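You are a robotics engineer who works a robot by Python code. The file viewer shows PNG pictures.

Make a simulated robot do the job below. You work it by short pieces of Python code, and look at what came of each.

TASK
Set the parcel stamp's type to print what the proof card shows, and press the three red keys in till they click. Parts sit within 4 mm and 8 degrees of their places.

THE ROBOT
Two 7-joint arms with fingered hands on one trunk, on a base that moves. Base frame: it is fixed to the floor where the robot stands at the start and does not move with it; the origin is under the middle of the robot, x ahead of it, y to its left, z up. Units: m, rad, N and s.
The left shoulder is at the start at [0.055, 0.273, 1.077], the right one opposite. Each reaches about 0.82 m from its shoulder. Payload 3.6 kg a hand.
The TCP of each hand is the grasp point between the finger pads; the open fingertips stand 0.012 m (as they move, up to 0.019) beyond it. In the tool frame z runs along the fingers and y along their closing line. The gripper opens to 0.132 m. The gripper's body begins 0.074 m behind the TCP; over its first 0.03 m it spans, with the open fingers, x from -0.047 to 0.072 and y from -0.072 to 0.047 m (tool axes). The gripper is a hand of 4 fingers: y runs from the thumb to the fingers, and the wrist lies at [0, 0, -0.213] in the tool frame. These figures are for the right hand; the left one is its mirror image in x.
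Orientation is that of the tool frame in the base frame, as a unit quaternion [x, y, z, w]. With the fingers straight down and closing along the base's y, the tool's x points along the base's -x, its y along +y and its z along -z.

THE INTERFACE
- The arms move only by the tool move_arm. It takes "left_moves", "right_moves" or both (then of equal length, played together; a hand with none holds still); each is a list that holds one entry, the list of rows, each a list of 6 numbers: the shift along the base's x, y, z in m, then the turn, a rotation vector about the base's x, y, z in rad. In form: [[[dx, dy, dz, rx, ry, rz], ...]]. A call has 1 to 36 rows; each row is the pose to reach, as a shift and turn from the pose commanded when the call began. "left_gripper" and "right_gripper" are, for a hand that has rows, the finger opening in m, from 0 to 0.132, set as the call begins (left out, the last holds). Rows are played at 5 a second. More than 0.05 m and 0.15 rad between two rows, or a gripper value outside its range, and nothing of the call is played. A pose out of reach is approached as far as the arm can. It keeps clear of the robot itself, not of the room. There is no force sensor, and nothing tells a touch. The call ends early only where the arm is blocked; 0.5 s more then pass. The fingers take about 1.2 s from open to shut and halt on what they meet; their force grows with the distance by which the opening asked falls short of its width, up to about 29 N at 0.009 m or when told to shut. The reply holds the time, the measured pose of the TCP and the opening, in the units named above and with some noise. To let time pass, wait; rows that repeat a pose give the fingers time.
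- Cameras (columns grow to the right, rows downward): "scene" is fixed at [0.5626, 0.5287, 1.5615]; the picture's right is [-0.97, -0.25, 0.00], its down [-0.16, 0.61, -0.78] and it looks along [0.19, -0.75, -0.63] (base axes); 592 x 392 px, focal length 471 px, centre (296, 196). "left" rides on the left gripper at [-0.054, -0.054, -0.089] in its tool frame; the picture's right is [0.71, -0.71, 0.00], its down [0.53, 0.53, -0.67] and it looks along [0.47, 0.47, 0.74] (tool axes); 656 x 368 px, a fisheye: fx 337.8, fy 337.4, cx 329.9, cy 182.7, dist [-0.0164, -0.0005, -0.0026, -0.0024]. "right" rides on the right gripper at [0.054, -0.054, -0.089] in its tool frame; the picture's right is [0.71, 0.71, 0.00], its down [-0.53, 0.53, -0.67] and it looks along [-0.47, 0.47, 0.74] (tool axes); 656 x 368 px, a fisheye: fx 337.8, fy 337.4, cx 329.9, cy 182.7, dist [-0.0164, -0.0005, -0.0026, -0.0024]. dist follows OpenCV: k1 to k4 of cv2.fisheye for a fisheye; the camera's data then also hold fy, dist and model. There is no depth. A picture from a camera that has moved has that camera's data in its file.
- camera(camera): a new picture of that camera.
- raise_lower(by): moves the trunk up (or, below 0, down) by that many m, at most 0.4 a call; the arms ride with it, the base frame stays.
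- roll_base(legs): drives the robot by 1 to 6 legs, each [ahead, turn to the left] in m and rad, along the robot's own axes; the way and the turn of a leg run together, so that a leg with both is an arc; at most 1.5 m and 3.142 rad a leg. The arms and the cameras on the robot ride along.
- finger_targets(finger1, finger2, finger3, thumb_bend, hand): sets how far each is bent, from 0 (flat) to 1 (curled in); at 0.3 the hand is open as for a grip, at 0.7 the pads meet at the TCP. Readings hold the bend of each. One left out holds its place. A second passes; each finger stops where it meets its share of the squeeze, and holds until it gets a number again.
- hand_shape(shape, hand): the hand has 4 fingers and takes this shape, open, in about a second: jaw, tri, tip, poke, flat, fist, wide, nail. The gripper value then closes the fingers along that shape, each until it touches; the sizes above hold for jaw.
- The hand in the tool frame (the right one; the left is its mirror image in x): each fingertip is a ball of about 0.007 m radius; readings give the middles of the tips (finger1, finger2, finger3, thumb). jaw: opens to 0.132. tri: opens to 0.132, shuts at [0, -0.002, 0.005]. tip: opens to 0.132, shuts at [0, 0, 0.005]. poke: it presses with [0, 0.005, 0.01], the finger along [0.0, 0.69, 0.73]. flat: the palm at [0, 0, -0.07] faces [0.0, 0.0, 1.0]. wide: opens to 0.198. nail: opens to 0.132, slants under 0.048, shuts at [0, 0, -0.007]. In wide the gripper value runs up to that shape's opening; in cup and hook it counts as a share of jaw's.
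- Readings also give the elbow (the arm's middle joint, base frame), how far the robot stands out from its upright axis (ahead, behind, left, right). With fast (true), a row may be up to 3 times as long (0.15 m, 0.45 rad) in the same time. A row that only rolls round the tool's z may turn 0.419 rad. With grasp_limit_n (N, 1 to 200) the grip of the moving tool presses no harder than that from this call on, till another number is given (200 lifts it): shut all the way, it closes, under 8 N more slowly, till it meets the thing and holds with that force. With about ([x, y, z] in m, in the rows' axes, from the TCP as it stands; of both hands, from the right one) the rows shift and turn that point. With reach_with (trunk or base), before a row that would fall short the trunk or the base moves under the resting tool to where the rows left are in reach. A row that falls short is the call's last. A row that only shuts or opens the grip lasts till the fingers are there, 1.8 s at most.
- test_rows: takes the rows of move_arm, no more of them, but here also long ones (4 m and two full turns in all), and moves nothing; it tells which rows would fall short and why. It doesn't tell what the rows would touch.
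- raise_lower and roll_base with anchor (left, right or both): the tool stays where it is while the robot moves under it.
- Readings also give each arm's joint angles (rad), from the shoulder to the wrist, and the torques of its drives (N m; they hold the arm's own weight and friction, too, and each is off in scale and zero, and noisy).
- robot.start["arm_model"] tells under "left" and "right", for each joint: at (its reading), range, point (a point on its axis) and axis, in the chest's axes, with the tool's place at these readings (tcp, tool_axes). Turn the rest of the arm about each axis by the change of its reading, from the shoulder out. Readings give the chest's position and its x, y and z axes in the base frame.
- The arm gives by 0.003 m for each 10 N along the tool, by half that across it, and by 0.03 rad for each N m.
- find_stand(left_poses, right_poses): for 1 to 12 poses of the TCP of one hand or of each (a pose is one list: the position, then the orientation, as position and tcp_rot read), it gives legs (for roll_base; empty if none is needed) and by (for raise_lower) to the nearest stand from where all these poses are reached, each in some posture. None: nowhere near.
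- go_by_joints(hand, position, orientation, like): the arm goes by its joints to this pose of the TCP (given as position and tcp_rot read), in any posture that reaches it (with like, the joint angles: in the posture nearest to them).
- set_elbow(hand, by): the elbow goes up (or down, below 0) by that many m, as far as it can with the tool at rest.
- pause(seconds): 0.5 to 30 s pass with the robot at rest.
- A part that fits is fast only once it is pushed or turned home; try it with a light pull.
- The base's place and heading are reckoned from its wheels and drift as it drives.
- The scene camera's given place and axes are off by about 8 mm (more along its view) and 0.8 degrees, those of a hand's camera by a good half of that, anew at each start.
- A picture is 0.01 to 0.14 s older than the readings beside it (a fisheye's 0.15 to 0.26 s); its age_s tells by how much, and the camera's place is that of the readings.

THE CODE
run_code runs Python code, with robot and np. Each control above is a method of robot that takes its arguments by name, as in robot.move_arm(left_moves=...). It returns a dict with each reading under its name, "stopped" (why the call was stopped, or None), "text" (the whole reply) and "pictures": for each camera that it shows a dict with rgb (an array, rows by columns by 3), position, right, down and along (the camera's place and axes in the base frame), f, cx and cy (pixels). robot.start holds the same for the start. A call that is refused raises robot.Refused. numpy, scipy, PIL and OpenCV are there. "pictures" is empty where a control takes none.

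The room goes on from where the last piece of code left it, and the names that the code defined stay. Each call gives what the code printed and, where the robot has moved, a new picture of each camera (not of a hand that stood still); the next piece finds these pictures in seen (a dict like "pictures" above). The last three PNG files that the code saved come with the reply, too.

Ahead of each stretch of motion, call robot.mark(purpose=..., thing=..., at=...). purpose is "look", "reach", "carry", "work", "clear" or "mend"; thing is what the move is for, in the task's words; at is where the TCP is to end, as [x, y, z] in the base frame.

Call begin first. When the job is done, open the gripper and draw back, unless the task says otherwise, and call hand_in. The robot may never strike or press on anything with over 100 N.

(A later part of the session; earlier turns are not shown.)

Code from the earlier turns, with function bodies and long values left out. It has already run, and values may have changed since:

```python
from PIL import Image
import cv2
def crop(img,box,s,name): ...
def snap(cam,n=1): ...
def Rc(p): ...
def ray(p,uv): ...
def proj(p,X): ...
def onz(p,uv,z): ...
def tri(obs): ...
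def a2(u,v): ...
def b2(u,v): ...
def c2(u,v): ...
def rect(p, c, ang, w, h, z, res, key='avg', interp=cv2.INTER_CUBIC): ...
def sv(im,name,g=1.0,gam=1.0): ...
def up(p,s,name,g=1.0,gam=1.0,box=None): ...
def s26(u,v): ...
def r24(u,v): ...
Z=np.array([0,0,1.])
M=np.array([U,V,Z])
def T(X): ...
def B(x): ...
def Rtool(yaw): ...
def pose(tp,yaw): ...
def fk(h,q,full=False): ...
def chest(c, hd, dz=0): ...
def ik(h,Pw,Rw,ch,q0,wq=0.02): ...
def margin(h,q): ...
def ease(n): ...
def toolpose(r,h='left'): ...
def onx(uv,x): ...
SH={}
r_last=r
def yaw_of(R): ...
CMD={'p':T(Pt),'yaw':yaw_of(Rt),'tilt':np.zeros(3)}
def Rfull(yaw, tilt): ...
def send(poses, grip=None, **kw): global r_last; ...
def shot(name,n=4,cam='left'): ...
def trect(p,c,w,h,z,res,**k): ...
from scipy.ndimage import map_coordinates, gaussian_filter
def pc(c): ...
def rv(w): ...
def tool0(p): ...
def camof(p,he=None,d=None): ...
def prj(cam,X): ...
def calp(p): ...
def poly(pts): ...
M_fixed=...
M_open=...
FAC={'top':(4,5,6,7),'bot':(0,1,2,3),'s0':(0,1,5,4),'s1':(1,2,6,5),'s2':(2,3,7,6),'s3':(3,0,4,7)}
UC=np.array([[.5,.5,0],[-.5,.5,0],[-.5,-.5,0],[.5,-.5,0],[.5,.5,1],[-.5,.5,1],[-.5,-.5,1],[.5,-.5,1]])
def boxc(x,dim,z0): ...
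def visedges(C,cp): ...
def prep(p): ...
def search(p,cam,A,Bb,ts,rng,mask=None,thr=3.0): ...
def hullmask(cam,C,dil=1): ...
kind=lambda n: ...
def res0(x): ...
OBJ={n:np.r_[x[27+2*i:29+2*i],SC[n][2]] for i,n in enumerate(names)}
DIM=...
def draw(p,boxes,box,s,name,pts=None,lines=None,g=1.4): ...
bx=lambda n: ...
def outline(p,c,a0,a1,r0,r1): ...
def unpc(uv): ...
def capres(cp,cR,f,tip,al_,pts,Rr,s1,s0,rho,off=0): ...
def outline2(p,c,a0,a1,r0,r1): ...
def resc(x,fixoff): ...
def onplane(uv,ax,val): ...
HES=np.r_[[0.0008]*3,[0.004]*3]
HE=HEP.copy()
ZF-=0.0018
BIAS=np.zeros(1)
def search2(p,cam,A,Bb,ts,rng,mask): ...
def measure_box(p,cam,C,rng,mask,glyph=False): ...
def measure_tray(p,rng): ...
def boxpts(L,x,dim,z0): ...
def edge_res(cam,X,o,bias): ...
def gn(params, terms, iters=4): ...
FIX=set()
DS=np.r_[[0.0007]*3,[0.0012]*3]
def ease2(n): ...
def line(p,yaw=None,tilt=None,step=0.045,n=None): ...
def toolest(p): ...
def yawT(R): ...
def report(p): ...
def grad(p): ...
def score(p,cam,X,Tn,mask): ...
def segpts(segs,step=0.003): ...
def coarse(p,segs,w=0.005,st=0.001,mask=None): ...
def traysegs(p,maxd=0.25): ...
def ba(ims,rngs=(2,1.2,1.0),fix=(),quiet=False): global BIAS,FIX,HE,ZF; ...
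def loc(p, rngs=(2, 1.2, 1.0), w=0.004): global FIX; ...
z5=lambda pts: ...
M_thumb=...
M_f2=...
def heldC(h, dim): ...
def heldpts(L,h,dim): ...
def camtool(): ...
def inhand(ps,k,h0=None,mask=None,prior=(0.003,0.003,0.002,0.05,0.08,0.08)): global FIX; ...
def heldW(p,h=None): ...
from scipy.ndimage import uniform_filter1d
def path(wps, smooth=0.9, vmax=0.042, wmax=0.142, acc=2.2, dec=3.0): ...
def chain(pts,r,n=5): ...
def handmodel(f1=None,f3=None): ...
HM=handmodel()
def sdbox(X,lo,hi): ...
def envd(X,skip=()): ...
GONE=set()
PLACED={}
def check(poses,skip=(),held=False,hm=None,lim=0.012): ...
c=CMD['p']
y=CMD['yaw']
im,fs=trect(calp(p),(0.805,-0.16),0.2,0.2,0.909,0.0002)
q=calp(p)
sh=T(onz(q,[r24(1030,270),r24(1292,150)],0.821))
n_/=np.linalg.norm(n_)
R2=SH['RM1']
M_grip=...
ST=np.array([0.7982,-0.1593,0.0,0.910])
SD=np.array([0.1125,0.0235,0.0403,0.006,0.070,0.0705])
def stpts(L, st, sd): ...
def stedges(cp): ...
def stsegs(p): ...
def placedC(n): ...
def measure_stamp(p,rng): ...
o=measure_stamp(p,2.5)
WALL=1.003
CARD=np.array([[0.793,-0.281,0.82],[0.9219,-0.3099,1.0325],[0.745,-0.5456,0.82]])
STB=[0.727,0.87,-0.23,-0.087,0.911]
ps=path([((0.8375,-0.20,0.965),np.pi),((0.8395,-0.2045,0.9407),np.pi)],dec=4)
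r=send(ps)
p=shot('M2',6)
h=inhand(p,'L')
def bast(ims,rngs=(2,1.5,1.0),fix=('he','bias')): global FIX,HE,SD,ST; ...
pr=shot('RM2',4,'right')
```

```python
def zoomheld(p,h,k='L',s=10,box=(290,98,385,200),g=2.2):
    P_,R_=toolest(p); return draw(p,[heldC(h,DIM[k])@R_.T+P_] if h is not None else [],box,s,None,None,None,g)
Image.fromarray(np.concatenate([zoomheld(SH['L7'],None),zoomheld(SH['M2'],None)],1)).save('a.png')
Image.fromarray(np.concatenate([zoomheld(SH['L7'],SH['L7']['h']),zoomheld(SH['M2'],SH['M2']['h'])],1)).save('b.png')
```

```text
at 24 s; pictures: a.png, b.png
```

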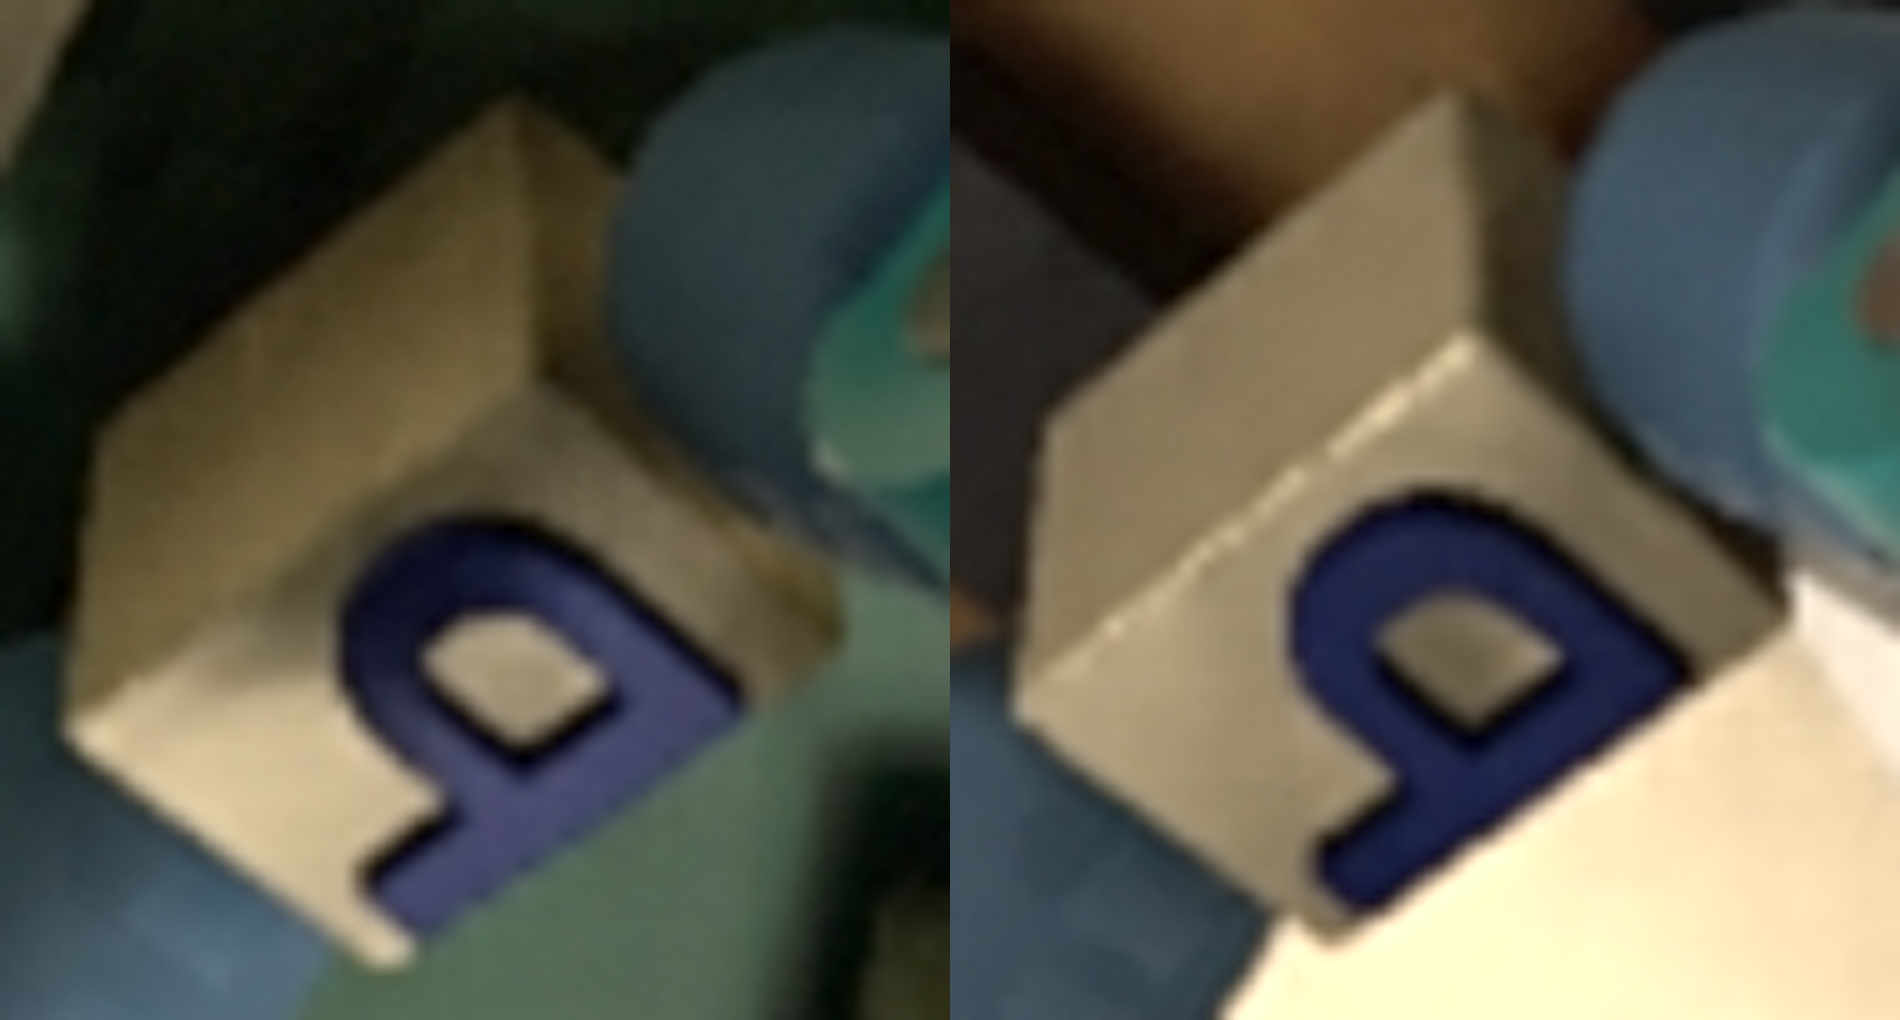

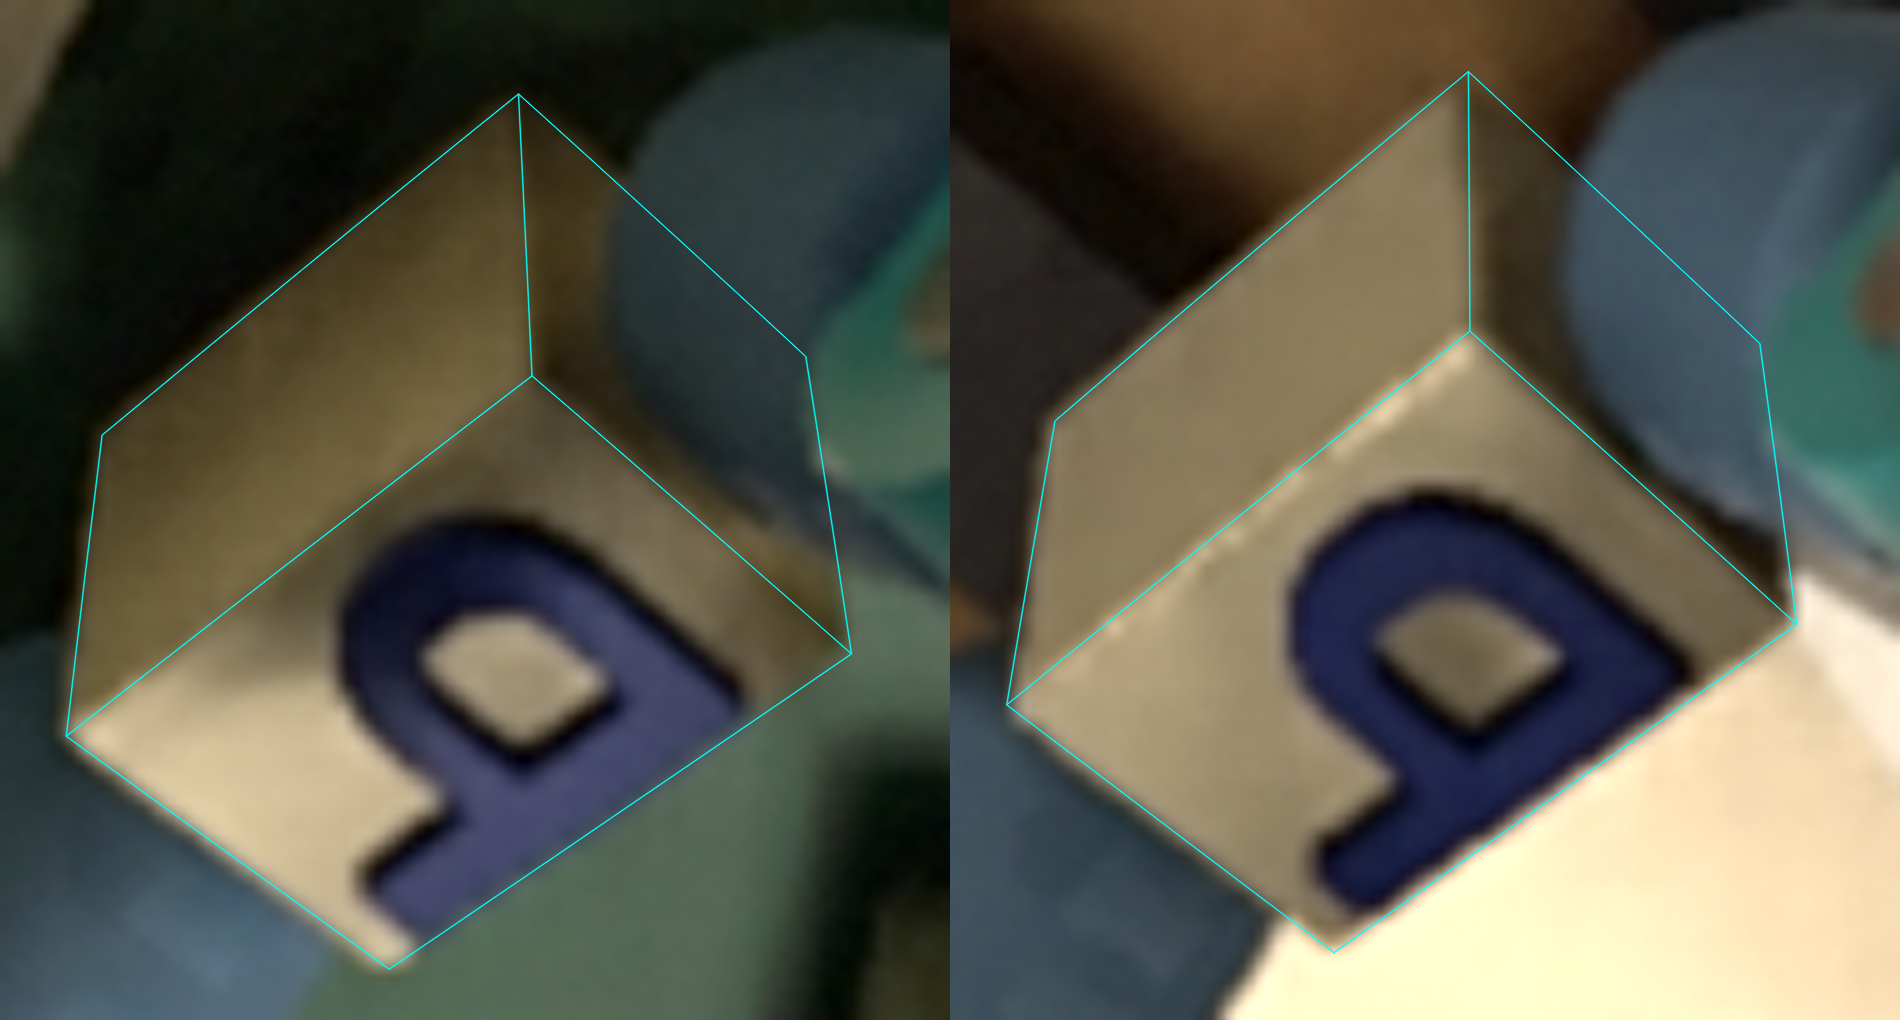

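```python
def measure_box(p,cam,C,rng,mask,glyph=False):
    out=[]; ve=visedges(C,cam[0]); mids={e:prj(cam,(C[e[0]]+C[e[1]])/2) for e in ve}; uvC=prj(cam,C)
    if not np.all(np.isfinite(uvC)) or np.abs(uvC-[328,184]).max()>500: return out
    mk=mask; cen=C.mean(0); vf=[f for f in FAC.values() if (C[list(f)].mean(0)-cen)@(cam[0]-C[list(f)].mean(0))>0]
    if glyph:
        G=np.array([C[4:].mean(0)+(C[4]-C[5])*a*0.34+(C[4]-C[7])*b*0.42+(C[4]-C[0])/np.linalg.norm(C[4]-C[0])*h for a in(-1,1) for b in(-1,1) for h in(0,0.0022)])
        mk=mask|hullmask(cam,G,0)
    lum=prep(p).mean(-1)
    for e in ve:
        a,b=e; ln=np.linalg.norm(uvC[a]-uvC[b])
        if ln<4: continue
        t=(uvC[b]-uvC[a])/ln; nn=np.array([-t[1],t[0]])
        near=[abs((mids[f]-mids[e])@nn) for f in ve if f!=e and abs(((C[f[0]]-C[f[1]])@(C[a]-C[b])))>0.5*np.linalg.norm(C[a]-C[b])*np.linalg.norm(C[f[0]]-C[f[1]])]
        if near and min(near)<2.5: continue
        inner=sum(a in f and b in f for f in vf)==2
        k=int(np.clip(ln/2.5,2,14)); m_=min(0.3,2.5/ln); ts=np.linspace(m_,1-m_,k)
        ok,q,n,s,sg=search2(p,cam,C[a],C[b],ts,rng,mask if inner else mk); w=np.minimum(1,s/15)
        if inner:
            w*=0.7; sv_=np.arange(-3.5,3.51,0.25); Q=q[:,None]+n[:,None]*sv_[None,:,None]; pr=map_coordinates(lum,[Q[...,1],Q[...,0]],order=1,mode='nearest')
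            j=np.argmax(pr[:,6:-6],1)+6; i=np.arange(k); amp=pr[i,j]-np.maximum(pr[i,np.maximum(j-9,0)],pr[i,np.minimum(j+9,len(sv_)-1)])
            step=np.abs(pr[i,np.maximum(j-9,0)]-pr[i,np.minimum(j+9,len(sv_)-1)])
            rid=(amp>3)&(amp>0.25*step)
            fr=np.clip(amp/(amp+0.5*step+1e-6),0,1)
            q=np.where(rid[:,None],q+n*(sv_[j]*fr)[:,None],q); sg=np.where(rid,0,sg); w=np.where(rid,w*0.7,w)
        for i in np.where(ok)[0]: out.append(np.r_[UC[a]+(UC[b]-UC[a])*ts[i],q[i],n[i],w[i],sg[i]])
    return out
for nm in ('L7','M1','M2'): inhand(SH[nm],'L')
def instamp(X):
    c,s=np.cos(ST[2]),np.sin(ST[2]); return (X-[ST[0],ST[1],ST[3]])@np.array([[c,-s,0],[s,c,0],[0,0,1]])
def foot(p,row):
    C=instamp(heldW(p))-[(2-row)*SD[2],-SD[0]/2,0]; b=C[:4]; ax=C[4:].mean(0)-b.mean(0); ax/=np.linalg.norm(ax); e=b[0]-b[1]
    yw=np.arctan2(e[1],e[0]); yw=(yw+np.pi/2)%np.pi-np.pi/2
    print('foot u,v,z mm',np.round(b.mean(0)*1e3,2),'yaw',round(np.degrees(yw),2),'lean u,v',np.round(np.degrees(ax[:2]),2)); return b.mean(0),yw,ax
k=0.040/SD[2]; cz=camof(SH['M2'])[0]; ST[[0,1,3]]=cz+(ST[[0,1,3]]-cz)*k; SD=SD*k; 
vr=ST[1]-SD[0]/2; SD[0]=0.112; ST[1]=vr+SD[0]/2
def locst(p,rngs=(2,1.2,1.0),w=0.004,say=True):
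    global FIX
    p['d']=np.zeros(6); coarse(p,stsegs(p),w); FIX=set()
    for rng in rngs:
        o=measure_stamp(p,rng); X=stpts(o[:,9:],ST,SD); P_={'d':p['d'].copy()}
        sd,rms,cnt=gn(P_,[(('d',),lambda d:d/np.r_[[0.0015]*3,[0.002]*3],False),(('d',),lambda d:edge_res(camof(p,HE,d),X,o,BIAS[0]),True)],3); p['d']=P_['d']
    print('loc rms',round(rms,2),cnt,'sd',np.round(sd['d'][:3]*1e3,2),end=' '); return report(p)
locst(SH['M1']); locst(SH['M2']); print(ST,SD); foot(SH['M2'],1)
Image.fromarray(zoomheld(SH['M2'],SH['M2']['h'])).save('a.png')
```

```text
in hand mm [0.59 2.61 0.28] deg [ 1.55 -0.52  0.19] sd [0.18 0.17 0.31 0.43 0.33 0.31] rms 0.14 83
in hand mm [-0.06  2.21  0.74] deg [0.17 0.66 0.1 ] sd [0.13 0.13 0.22 0.32 0.32 0.27] rms 0.16 67
in hand mm [-0.04  2.17  0.79] deg [ 0.32  0.94 -0.07] sd [0.18 0.17 0.3  0.38 0.3  0.25] rms 0.22 72
loc rms 0.15 418 sd [0.12 0.22 0.17] vis-cmd [ 0.46 -0.93  1.99] [-0.17  0.2  -0.14] | cam-cmd [ 0.4 -1.8  1.9] | tcp-cmd [ 1.1  0.1 -0.4]
loc rms 0.1 241 sd [0.06 0.18 0.18] vis-cmd [-0.57 -0.47  0.38] [0.06 0.21 0.26] | cam-cmd [-0.4 -0.   0. ] | tcp-cmd [-0.   0.3 -2.1]
[ 0.7991 -0.1578  0.0003  0.9127] [0.112  0.023  0.04   0.008  0.0699 0.0706]
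foot u,v,z mm [-2.3   8.61 10.28] yaw 0.32 lean u,v [-0.11  0.88]
at 24 s; pictures: a.png
```

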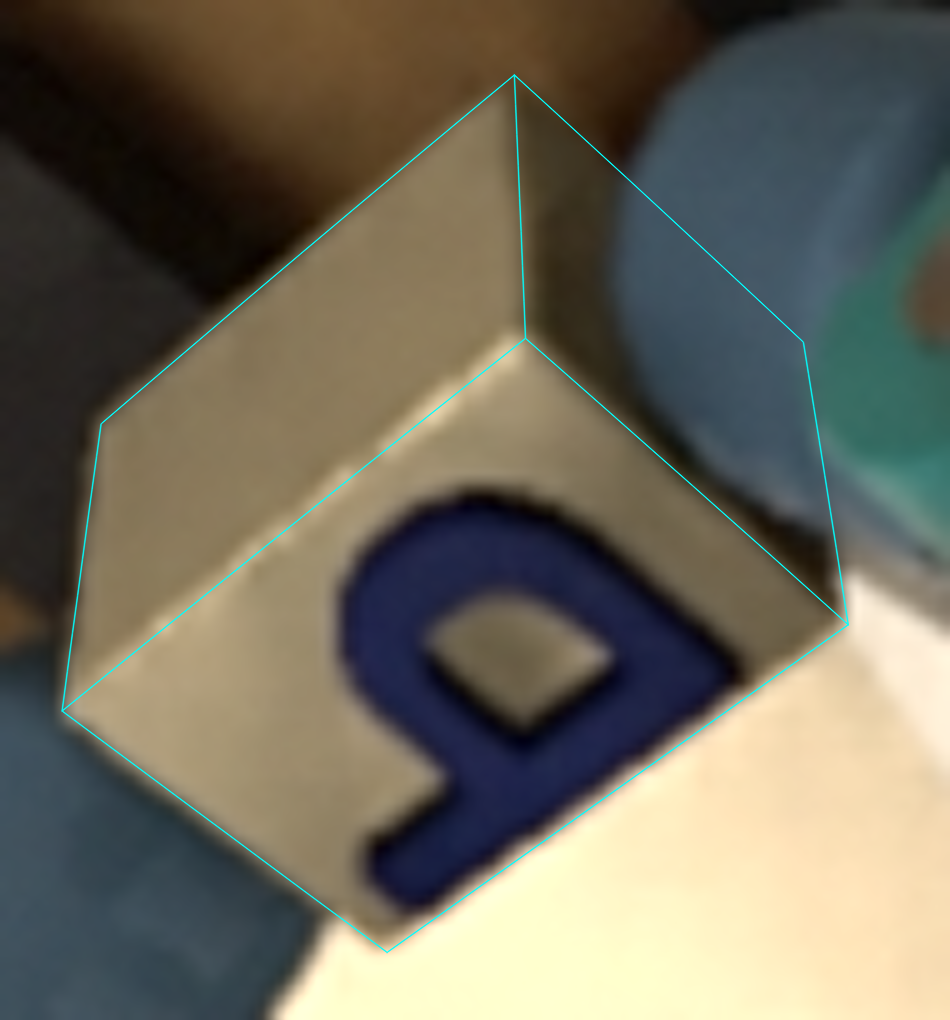

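```python
def look(name,k,row,h0=None,n=5,placed=None):
    p=shot(name,n); p['d']=np.zeros(6); camof(p); h=inhand(p,k,h0)
    p['mask']=M_grip|M_f2|hullmask(camtool(),heldC(h,DIM[k]),2); p['placed']=list(PLACED); locst(p,w=0.003); return (p,)+foot(p,row)
f,yw,ax=foot(SH['M2'],1)
r=send(line(CMD['p']+np.array([0,0.010,0.002])-f,CMD['yaw']-yw,n=4))
p,f,yw,ax=look('M3','L',1)
draw(p,[heldW(p)],(230,40,430,230),6,'a.png',None,stsegs(p),g=2);
```

```text
foot u,v,z mm [-2.3   8.61 10.28] yaw 0.32 lean u,v [-0.11  0.88]
t 25.0 n 4 at [ 0.8415 -0.2041  0.9328] err mm [-0.3 -1.   0.4] deg [0.06 0.25 0.07] gap 0.0178 
in hand mm [-0.03  2.3   0.87] deg [ 0.43  1.31 -0.19] sd [0.19 0.18 0.33 0.38 0.28 0.26] rms 0.21 75
loc rms 0.11 216 sd [0.08 0.19 0.18] vis-cmd [-0.22 -0.75  0.78] [0.13 0.23 0.1 ] | cam-cmd [-0.5  0.   0.3] | tcp-cmd [-0.3 -1.   0.4]
foot u,v,z mm [0.25 9.64 2.33] yaw -0.04 lean u,v [-0.2   1.18]
at 25 s; pictures: scene, left, a.png
```

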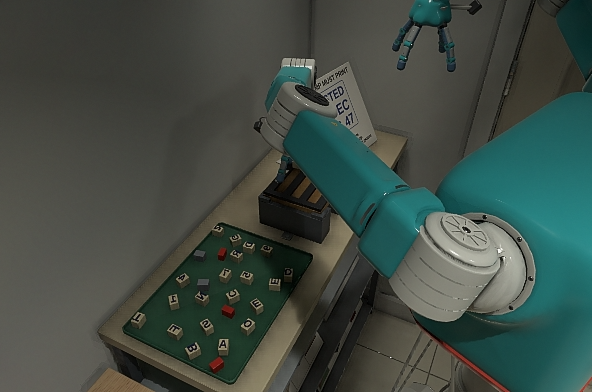

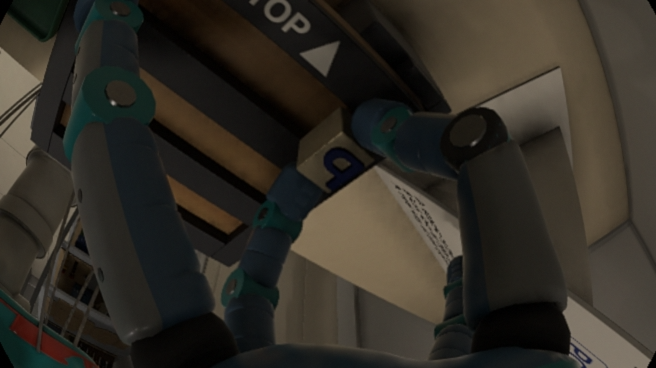

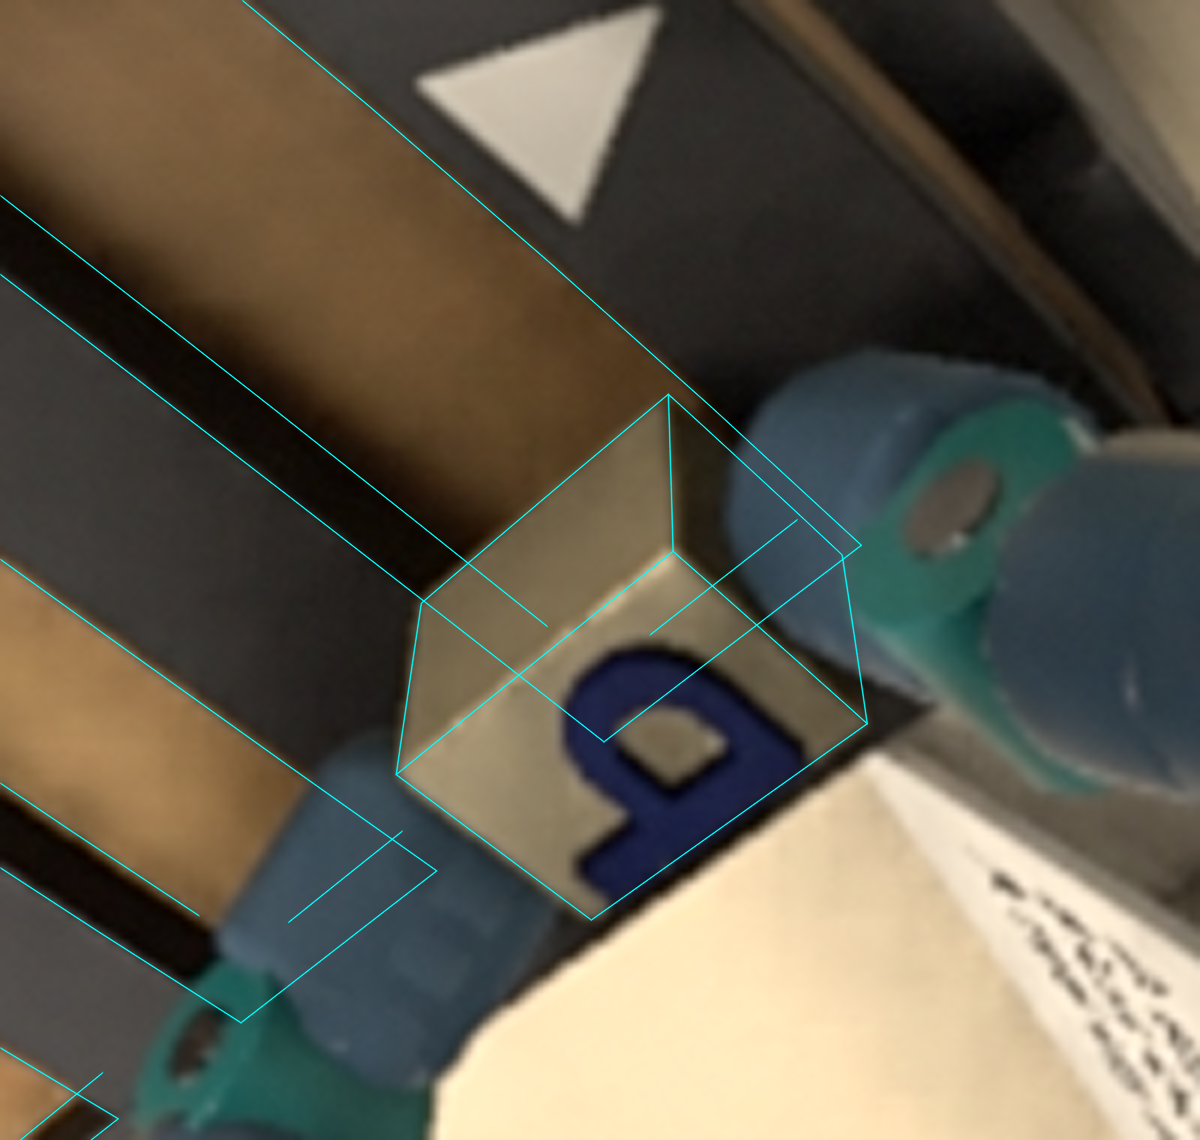

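```python
c=CMD['p'].copy(); y=CMD['yaw']; z3=np.zeros(3)
a=c+np.array([0,0.0098,-0.0045])-f; b=a+[0,-0.0015,0]
r=send([(c+(a-c)*[1,1,0.25],y,z3),(c+(a-c)*[1,1,0.65],y,z3),(a,y,z3),(b,y,z3)])
p,f,yw,ax=look('M4','L',1); print(r['left_fingertips'])
draw(p,[heldW(p)],(230,40,430,230),6,'a.png',None,stsegs(p),g=2);
```

```text
t 26.4 n 4 at [ 0.8396 -0.2052  0.9251] err mm [-2.  -0.8 -0.5] deg [0.06 0.25 0.07] gap 0.0184 
in hand mm [-0.09  2.24  0.84] deg [ 1.44  0.56 -0.59] sd [0.2  0.19 0.34 0.41 0.28 0.27] rms 0.23 70
loc rms 0.12 182 sd [0.09 0.18 0.18] vis-cmd [-0.95  0.05  1.16] [0.02 0.13 0.12] | cam-cmd [-0.  -1.   0.4] | tcp-cmd [-2.  -0.8 -0.5]
foot u,v,z mm [-0.33  9.35 -4.09] yaw 0.38 lean u,v [-1.31  0.54]
[[-0.0887, 0.0002, -0.0031], [0.0, 0.0167, 0.0057], [0.0898, -0.0002, -0.0041], [0.0001, -0.0148, 0.0063]]
at 26 s; pictures: scene, left, a.png
```

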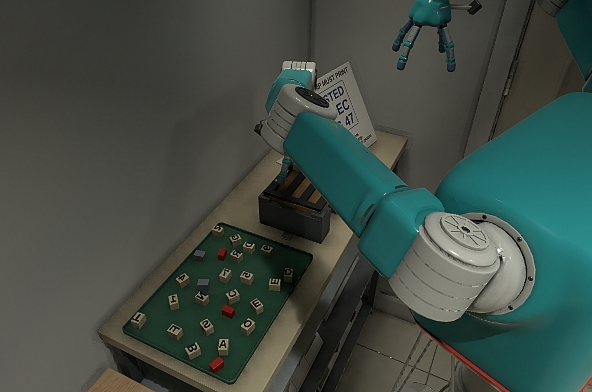

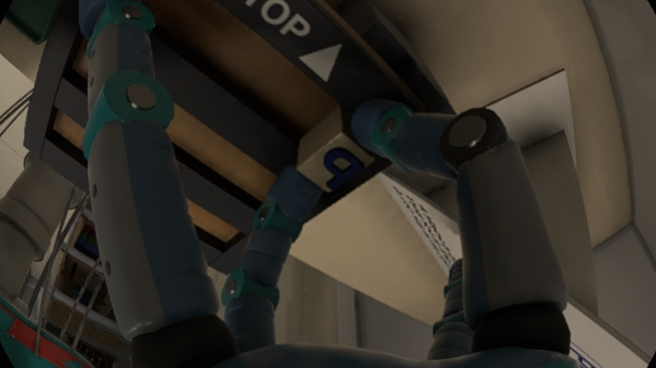

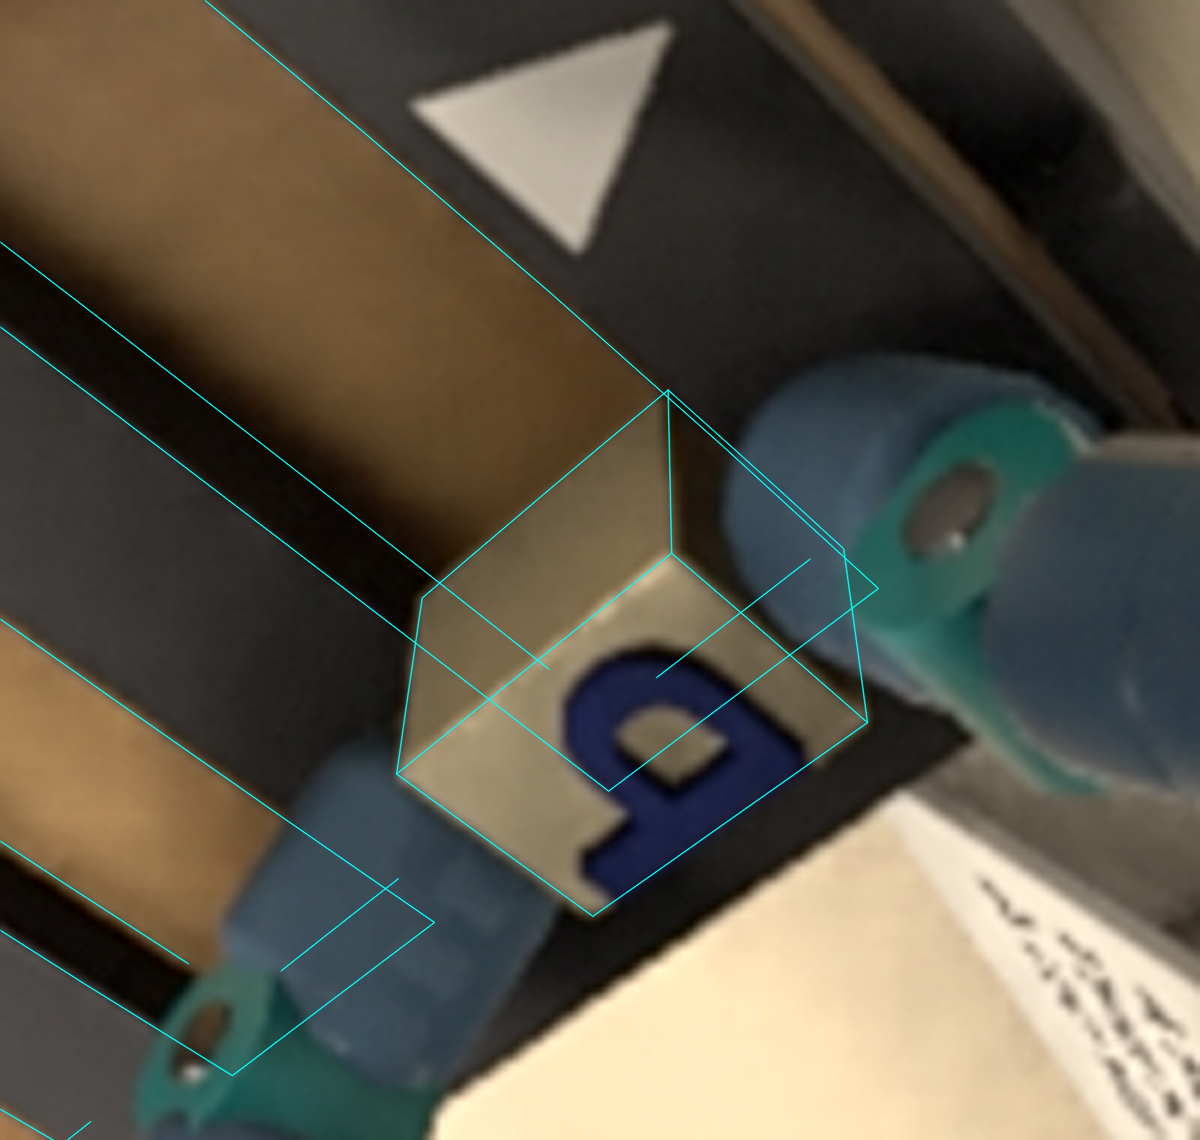

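```python
c=CMD['p'].copy(); y=CMD['yaw']
robot.mark(purpose='clear',thing='letter P',at=list(B(c+[0,0.015,0.04])))
r=send([(c,y,z3),(c,y,z3),(c+[0,0,0.006],y,z3),(c+[0,0.002,0.02],y,z3),(c+[0,0.010,0.034],y,z3),(c+[0,0.0145,0.0395],y,z3),(c+[0,0.015,0.04],y,z3)],grip=0.026)
print(r['left_fingertips'],r['left_bend'])
p=shot('M5',5); up(p,2.4,'a.png',1.5,0.8)
```

```text
t 28.9 n 7 at [ 0.8394 -0.1894  0.9638] err mm [-2.2  0.1 -1.8] deg [0.06 0.25 0.07] gap 0.0258 
[[-0.0943, 0.0009, -0.0085], [0.0003, 0.0203, 0.005], [0.0919, -0.0002, -0.0057], [0.0004, -0.0194, 0.0058]] [0.06, 0.62, 0.09, 0.63]
at 29 s; pictures: scene, left, a.png
```

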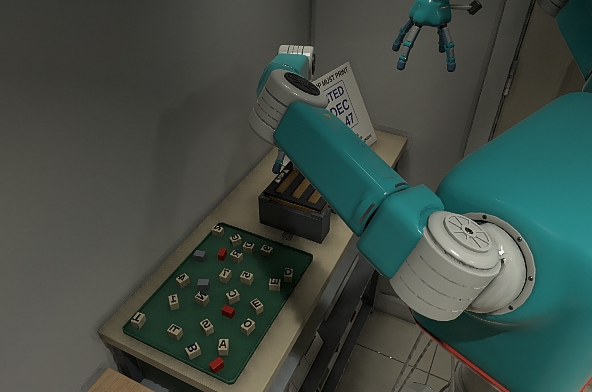

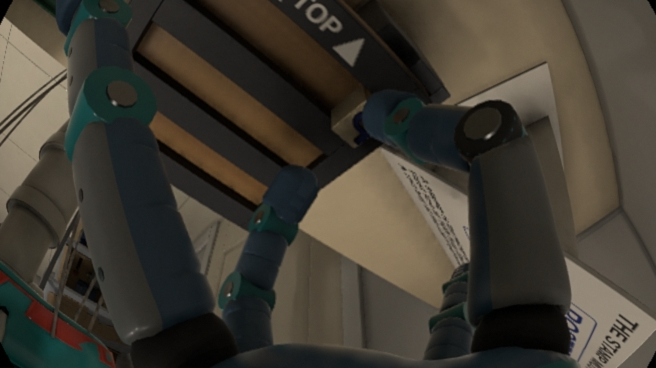

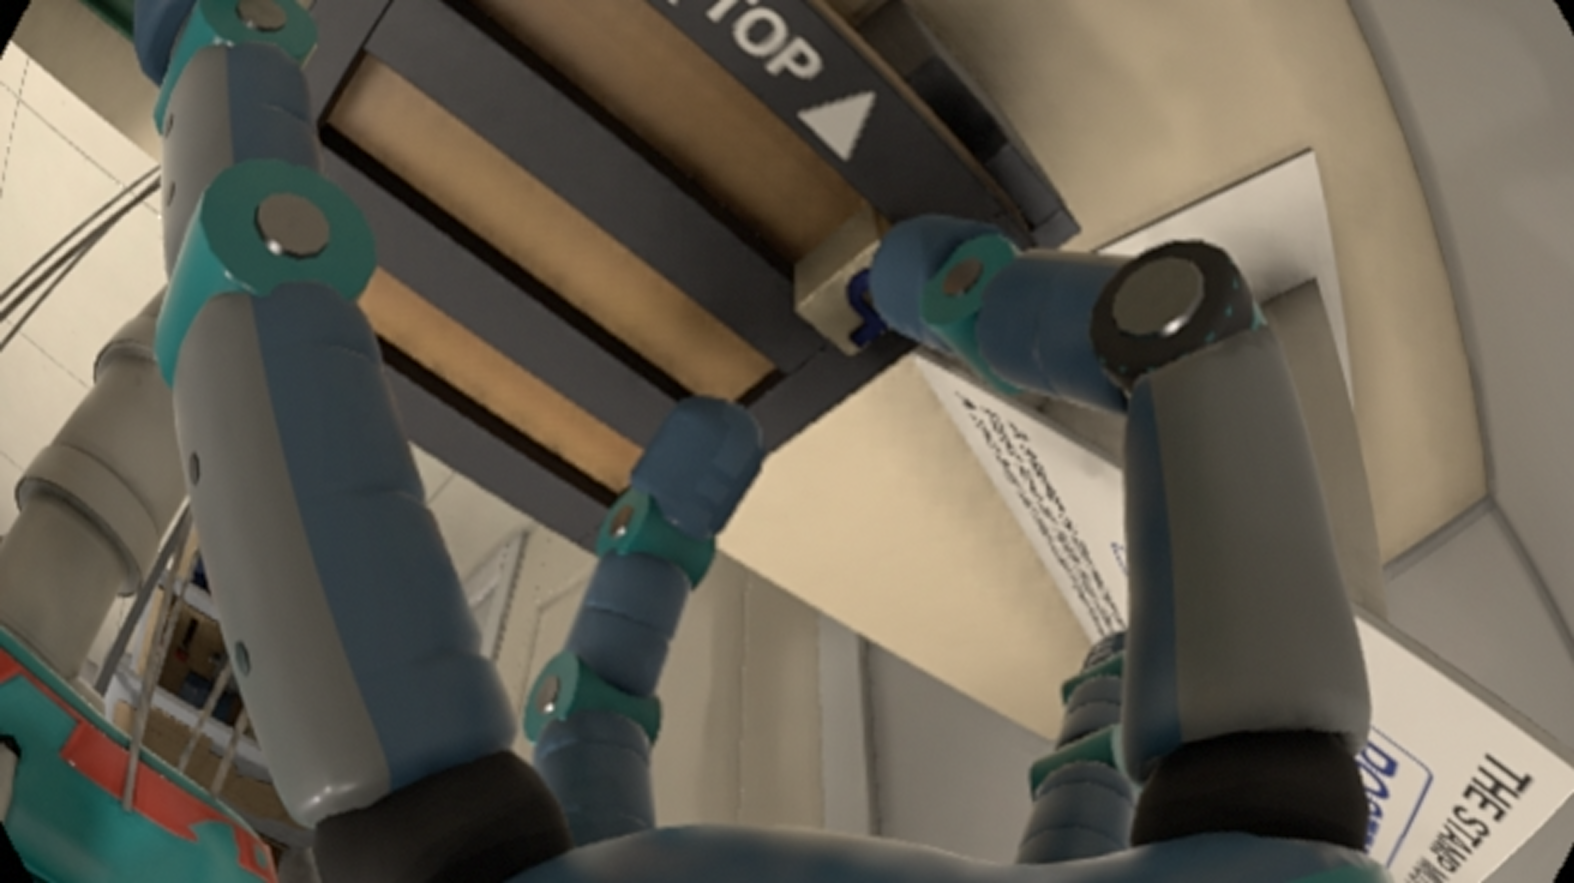

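```python
M_f1w=poly([(100,0),(420,0),(410,70),(395,170),(420,240),(410,310),(460,500),(510,650),(535,720),(600,820),(300,880),(200,690),(110,380)])|poly([(1040,580),(1125,580),(1125,800),(1020,800)])
M_grip=cv2.dilate(M_fixed|M_thumb|M_f1w,np.ones((3,3),np.uint8))
M_rel=cv2.dilate(M_fixed|M_f1w|poly([(865,270),(885,222),(930,208),(1010,230),(1030,248),(1130,245),(1200,235),(1130,420),(1000,395),(895,335)])|poly([(625,480),(670,405),(715,390),(760,415),(765,465),(715,560),(690,600),(662,700),(660,830),(520,830),(520,700),(570,640),(595,540)]),np.ones((3,3),np.uint8))
def slotW(row,v):
    c,s=np.cos(ST[2]),np.sin(ST[2]); u=(2-row)*SD[2]; w=v-SD[0]/2
    return np.array([ST[0]+c*u-s*w,ST[1]+s*u+c*w,ST[2],ST[3]-SD[3]])
ROW={}
def fitplaced(p,ns=None,rngs=(2.5,1.5,1.0),upd=True):
    global FIX
    cam=camof(p); FIX=set(); al_=sorted(PLACED,key=lambda n:np.linalg.norm(placedC(n).mean(0)-cam[0])); pts=[]; out={}
    for n in (ns or al_):
        mask=p['mask'].copy(); dim=DIM[kind(n)]
        for m in al_[:al_.index(n)]:
            C=placedC(m).copy(); C[:4,2]=ST[3]; mask|=hullmask(cam,C,0)&~hullmask(cam,np.r_[placedC(n)[4:],placedC(n)[4:]],1)
        x=PLACED[n].copy(); x0=x.copy(); cnt=0
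        for rng in rngs:
            o=measure_box(p,cam,boxc(x,dim,x[3]),rng,mask,kind(n)=='L')
            if len(o)<8: cnt=0;break
            o=np.array(o); o=o[x[3]+o[:,2]*dim[2]>ST[3]+0.001]
            if len(o)<8: cnt=0;break
            P_={'x':x}; sd,rms,cnt=gn(P_,[(('x',),lambda x:(x-x0)/[0.0006,0.002,0.03,0.002],False),(('x',),lambda x:edge_res(cam,boxpts(o[:,:3],x,dim,x[3]),o,BIAS[0]),True)],3); x=P_['x']
        if cnt>=12:
            s=instamp(np.array([x[0],x[1],x[3]]))-[(2-ROW[n])*SD[2],-SD[0]/2,0]; pts.append(o[:,3:5]); out[n]=x
            print(' ',n,'u,v,z',np.round(s*1e3,2),'yaw',round(np.degrees(x[2]-ST[2]),1),'sd',np.round(sd['x'][[0,1,3]]*1e3,2),'rms',round(rms,2),cnt)
    p['po']=np.concatenate(pts) if pts else np.zeros((0,2)); return out
PLACED['P']=slotW(1,0.0085); ROW['P']=1
p=SH['M5']; p['mask']=M_rel; p['placed']=['P']; camof(p); locst(p)
for nm in ('M1','M2','M3','M4'): SH[nm]['mask']|=M_grip
bast(['M1','M2','M3','M4','M5'])
fitplaced(p)
draw(p,[placedC('P')],(110,0,430,230),5,'a.png',np.r_[p['so'][:,3:5],p['po']],stsegs(p),g=2);
```

```text
loc rms 0.12 325 sd [0.06 0.21 0.19] vis-cmd [-1.69 -0.21 -1.23] [0.09 0.27 0.12] | cam-cmd [-1.3 -2.  -1.3] | tcp-cmd [-2.2  0.1 -1.8]
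rms 0.13 1303 ST [ 0.7992 -0.1584 -0.0012  0.9122] -0.06857336887269538 SD [111.9395  23.0691  40.0829   7.9258  70.0605  70.6396] +- [0.8318 0.1756 0.3034 0.0772 0.5326 3.    ]
  M1 [ 0.44  0.27 -0.21 -1.08 -0.12 -3.1 ] vis-cmd [ 0.82 -1.53  1.67] [-0.18  0.28 -0.17] | cam-cmd [ 0.4 -1.8  1.9] | tcp-cmd [ 1.1  0.1 -0.4]
  M2 [ 0.04 -0.9  -0.01  0.88 -0.53  1.49] vis-cmd [-0.38 -0.93  0.01] [-0.01  0.25  0.19] | cam-cmd [-0.4 -0.   0. ] | tcp-cmd [-0.   0.3 -2.1]
  M3 [ 0.46 -1.23  0.08  0.06 -0.19  0.47] vis-cmd [-0.02 -1.21  0.42] [0.1  0.25 0.05] | cam-cmd [-0.5  0.   0.3] | tcp-cmd [-0.3 -1.   0.4]
  M4 [-0.77  0.58  0.38  1.33 -0.4   1.51] vis-cmd [-0.78 -0.45  0.75] [-0.03  0.15  0.07] | cam-cmd [-0.  -1.   0.4] | tcp-cmd [-2.  -0.8 -0.5]
  M5 [-0.17  1.29 -0.24  0.47 -0.07 -0.3 ] vis-cmd [-1.44 -0.69 -1.56] [0.05 0.31 0.07] | cam-cmd [-1.3 -2.  -1.3] | tcp-cmd [-2.2  0.1 -1.8]
  P u,v,z [-0.28  8.08 -8.02] yaw 0.5 sd [0.4  0.45 0.89] rms 0.25 30
at 29 s; pictures: a.png
```

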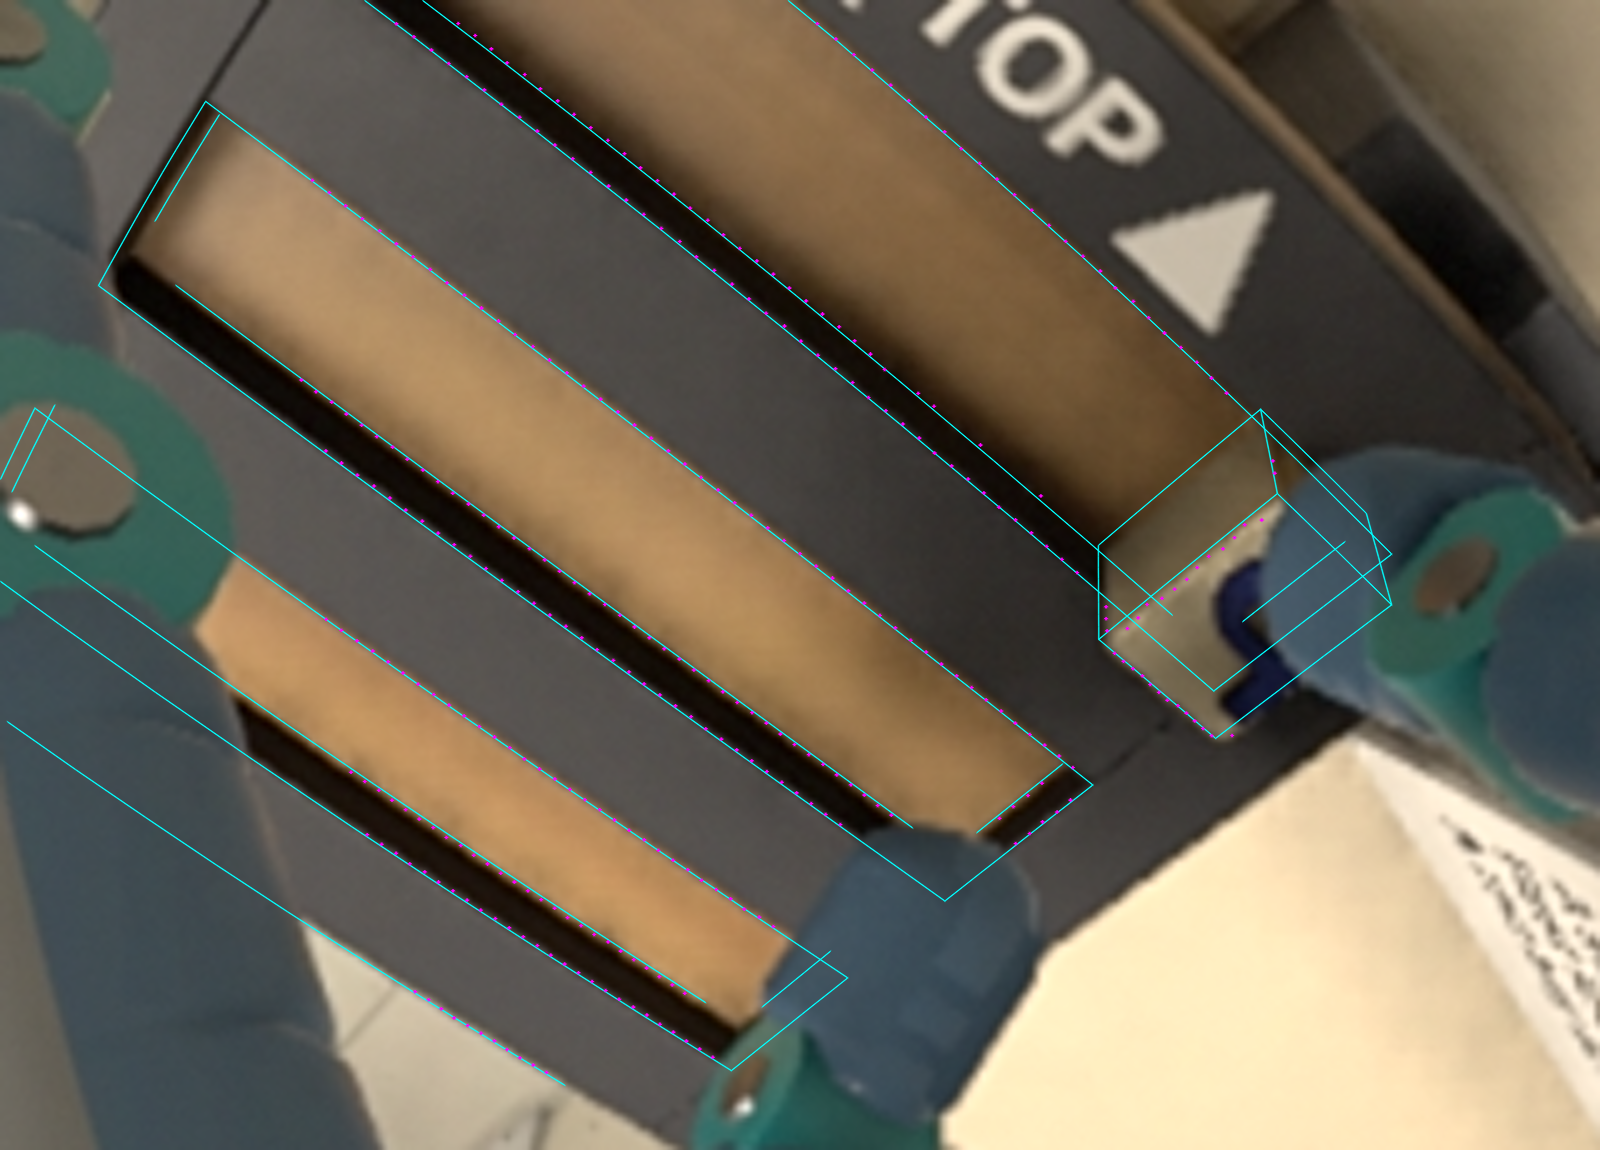

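```python
p=SH['M5']; p['mask']=p['mask']&~poly([(325,20),(440,20),(440,160),(325,150)]).astype(bool)
SD[0]=0.1113; ST[1]-=0.00035; bast(['M1','M2','M3','M4','M5'],(1.5,1.0))
STB=[ST[0]-0.071,ST[0]+0.071,ST[1]-0.071,ST[1]+0.071,ST[3]]; PLACED['P']=slotW(1,0.0081)
OS={n:np.array([0.0007,0.0007,0.03]) for n in OBJ}; OS['2']=np.array([0.003,0.003,0.1])
M_pre=cv2.dilate(M_open|poly([(100,0),(330,0),(330,170),(360,240),(350,310),(430,500),(490,650),(535,720),(300,880),(200,690),(110,380)]),np.ones((3,3),np.uint8))
def loc2(p,rngs=(2.5,1.5,1.0),w=0.004):
    global FIX
    p['objs']=[n for n in OBJ if n not in GONE]; p['d']=np.zeros(6); camof(p); coarse(p,traysegs(p),w); FIX=set(); O0={n:OBJ[n].copy() for n in OBJ}
    for rng in rngs:
        P_={'d':p['d'].copy()}; terms=[(('d',),lambda d:d/np.r_[[0.0015]*3,[0.002]*3],False)]; ob=measure_tray(p,rng)
        for n,o in ob.items():
            P_[n]=OBJ[n].copy(); terms.append(((n,),lambda x,n=n:(x-O0[n])/OS[n],False))
            terms.append((('d',n),lambda d,x,o=o,n=n:edge_res(camof(p,HE,d),boxpts(o[:,:3],x,DIM[kind(n)],ZF),o,BIAS[0]),True))
        sd,rms,cnt=gn(P_,terms,3); p['d']=P_['d']
        for n in ob: OBJ[n]=P_[n]
    for n in ob: OS[n]=np.maximum(np.minimum(OS[n],sd[n]*1.5),[0.0004,0.0004,0.012])
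    print('loc rms',round(rms,2),cnt,'moved',{n:np.round((OBJ[n]-O0[n])*[1e3,1e3,57.3],1).tolist() for n in ob if np.any(np.abs(OBJ[n]-O0[n])>[0.0008,0.0008,0.035])}); return report(p)
NS=[0]
def nm_(s): NS[0]+=1; return s+str(NS[0])
def nearyaw(a,ref): return a+np.pi*np.round((ref-a)/np.pi)
THING=lambda n:{'b':'grey blank','k':'red key'}.get(n[0],'letter '+n[0])
GD=0.0033
def graspP(n,tilt=None):
    top=ZF+DIM[kind(n)][2]; return np.r_[OBJ[n][:2],top-GD+0.005]
def q7(p,yaw,tilt=z3):
    rr=r_last; ch=(np.array(rr['chest position']),np.array(rr['chest axes']).T)
    q,e=ik('left',B(p),Rfull(0.0,z3),ch,np.array([1.5,1.0,-1.55,1.5,-1.45,1.25,-1.9])); return q[6]+yaw
def approach(n,yawdeg,tilt=z3,hm=None,go=True,via=None):
    yaw=nearyaw(OBJ[n][2],np.radians(yawdeg)); g=graspP(n); c=CMD['p']; y=CMD['yaw']
    a=g+[0,0,0.022]; hi=np.array([g[0],g[1],0.90]); m=np.array([c[0]+(g[0]-c[0])*0.4,max(0.035,g[1]-0.10) if g[1]>0.035 else g[1],0.955])
    L=np.array([np.linalg.norm(m-c),np.linalg.norm(hi-m)]); fr=L[0]/L.sum()
    wps=via or [(m,y+(yaw-y)*fr,np.array(tilt)*fr)]
    ps=path(wps+[(hi,yaw,tilt),(a,yaw,tilt)]); print(n,'yaw',round(np.degrees(yaw),1),'q7',round(q7(g,yaw),2)); near=check(ps,hm=hm,lim=0.008)
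    if not go: return ps
    assert all(v[2]>2 for v in near.values())
    robot.mark(purpose='reach',thing=THING(n),at=[float(x) for x in B(g)])
    sendlong(ps,grip=0.036)
    return preview(n)
def sendlong(ps,grip=None):
    while len(ps)>36: send(ps[:30],grip); ps=ps[30:]; grip=None
    r=send(ps,grip); assert not r['stopped'],r['text']; return r
def preview(n):
    p=shot(nm_('A'),4); p['mask']=M_pre; e,er=loc2(p); p['e']=e; p['er']=er
    print(n,OBJ[n][:2],round(np.degrees(OBJ[n][2]),1),'pts',len(p['ob'].get(n,[])),'bend',r_last['left_bend'])
    draw(p,[bx(m) for m in p['objs']],(130,0,530,280),3,'a.png',None,g=1.8); return p
pa=approach('O',79)
```

```text
rms 0.14 1328 ST [ 0.7986 -0.159  -0.0012  0.9113] -0.07152569599818306 SD [111.4633  23.2203  40.3416   7.9862  70.4898  70.6368] +- [0.8312 0.1749 0.3024 0.077  0.5311 3.    ]
  M1 [ 0.43 -0.38  0.04 -1.12  0.77 -2.76] vis-cmd [ 0.81 -2.18  1.93] [-0.18  0.33 -0.15] | cam-cmd [ 0.4 -1.8  1.9] | tcp-cmd [ 1.1  0.1 -0.4]
  M2 [ 0.02 -0.81 -0.1   0.91 -0.64  1.44] vis-cmd [-0.4  -0.84 -0.08] [-0.01  0.24  0.19] | cam-cmd [-0.4 -0.   0. ] | tcp-cmd [-0.   0.3 -2.1]
  M3 [ 0.48 -1.13 -0.06  0.07 -0.21  0.48] vis-cmd [-0.   -1.11  0.28] [0.1  0.25 0.05] | cam-cmd [-0.5  0.   0.3] | tcp-cmd [-0.3 -1.   0.4]
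  M4 [-0.76  0.66  0.2   1.17 -0.45  1.33] vis-cmd [-0.78 -0.37  0.57] [-0.04  0.15  0.06] | cam-cmd [-0.  -1.   0.4] | tcp-cmd [-2.  -0.8 -0.5]
  M5 [-0.17  1.67 -0.07  0.33 -0.82 -0.44] vis-cmd [-1.44 -0.31 -1.39] [0.04 0.27 0.06] | cam-cmd [-1.3 -2.  -1.3] | tcp-cmd [-2.2  0.1 -1.8]
O yaw 79.9 q7 -0.33
rows 16 near: {}
t 32.5 n 16 at [0.7499 0.1951 0.8598] err mm [-0.8  1.8 -3. ] deg [-0.11 -0.   -0.01] gap 0.0354 
loc rms 0.21 358 moved {'Eb': [-0.1, 0.2, 2.1], 'k3': [0.8, 0.0, -5.1]}
vis-cmd [-0.48  3.91 -4.06] [ 0.02 -0.09  0.18] | cam-cmd [-0.5  1.3 -1.9] | tcp-cmd [-0.8  1.8 -3. ]
O [0.7507 0.1931] -100.7 pts 71 bend [0.06, 0.59, 0.09, 0.6]
at 32 s; pictures: scene, left, a.png
```

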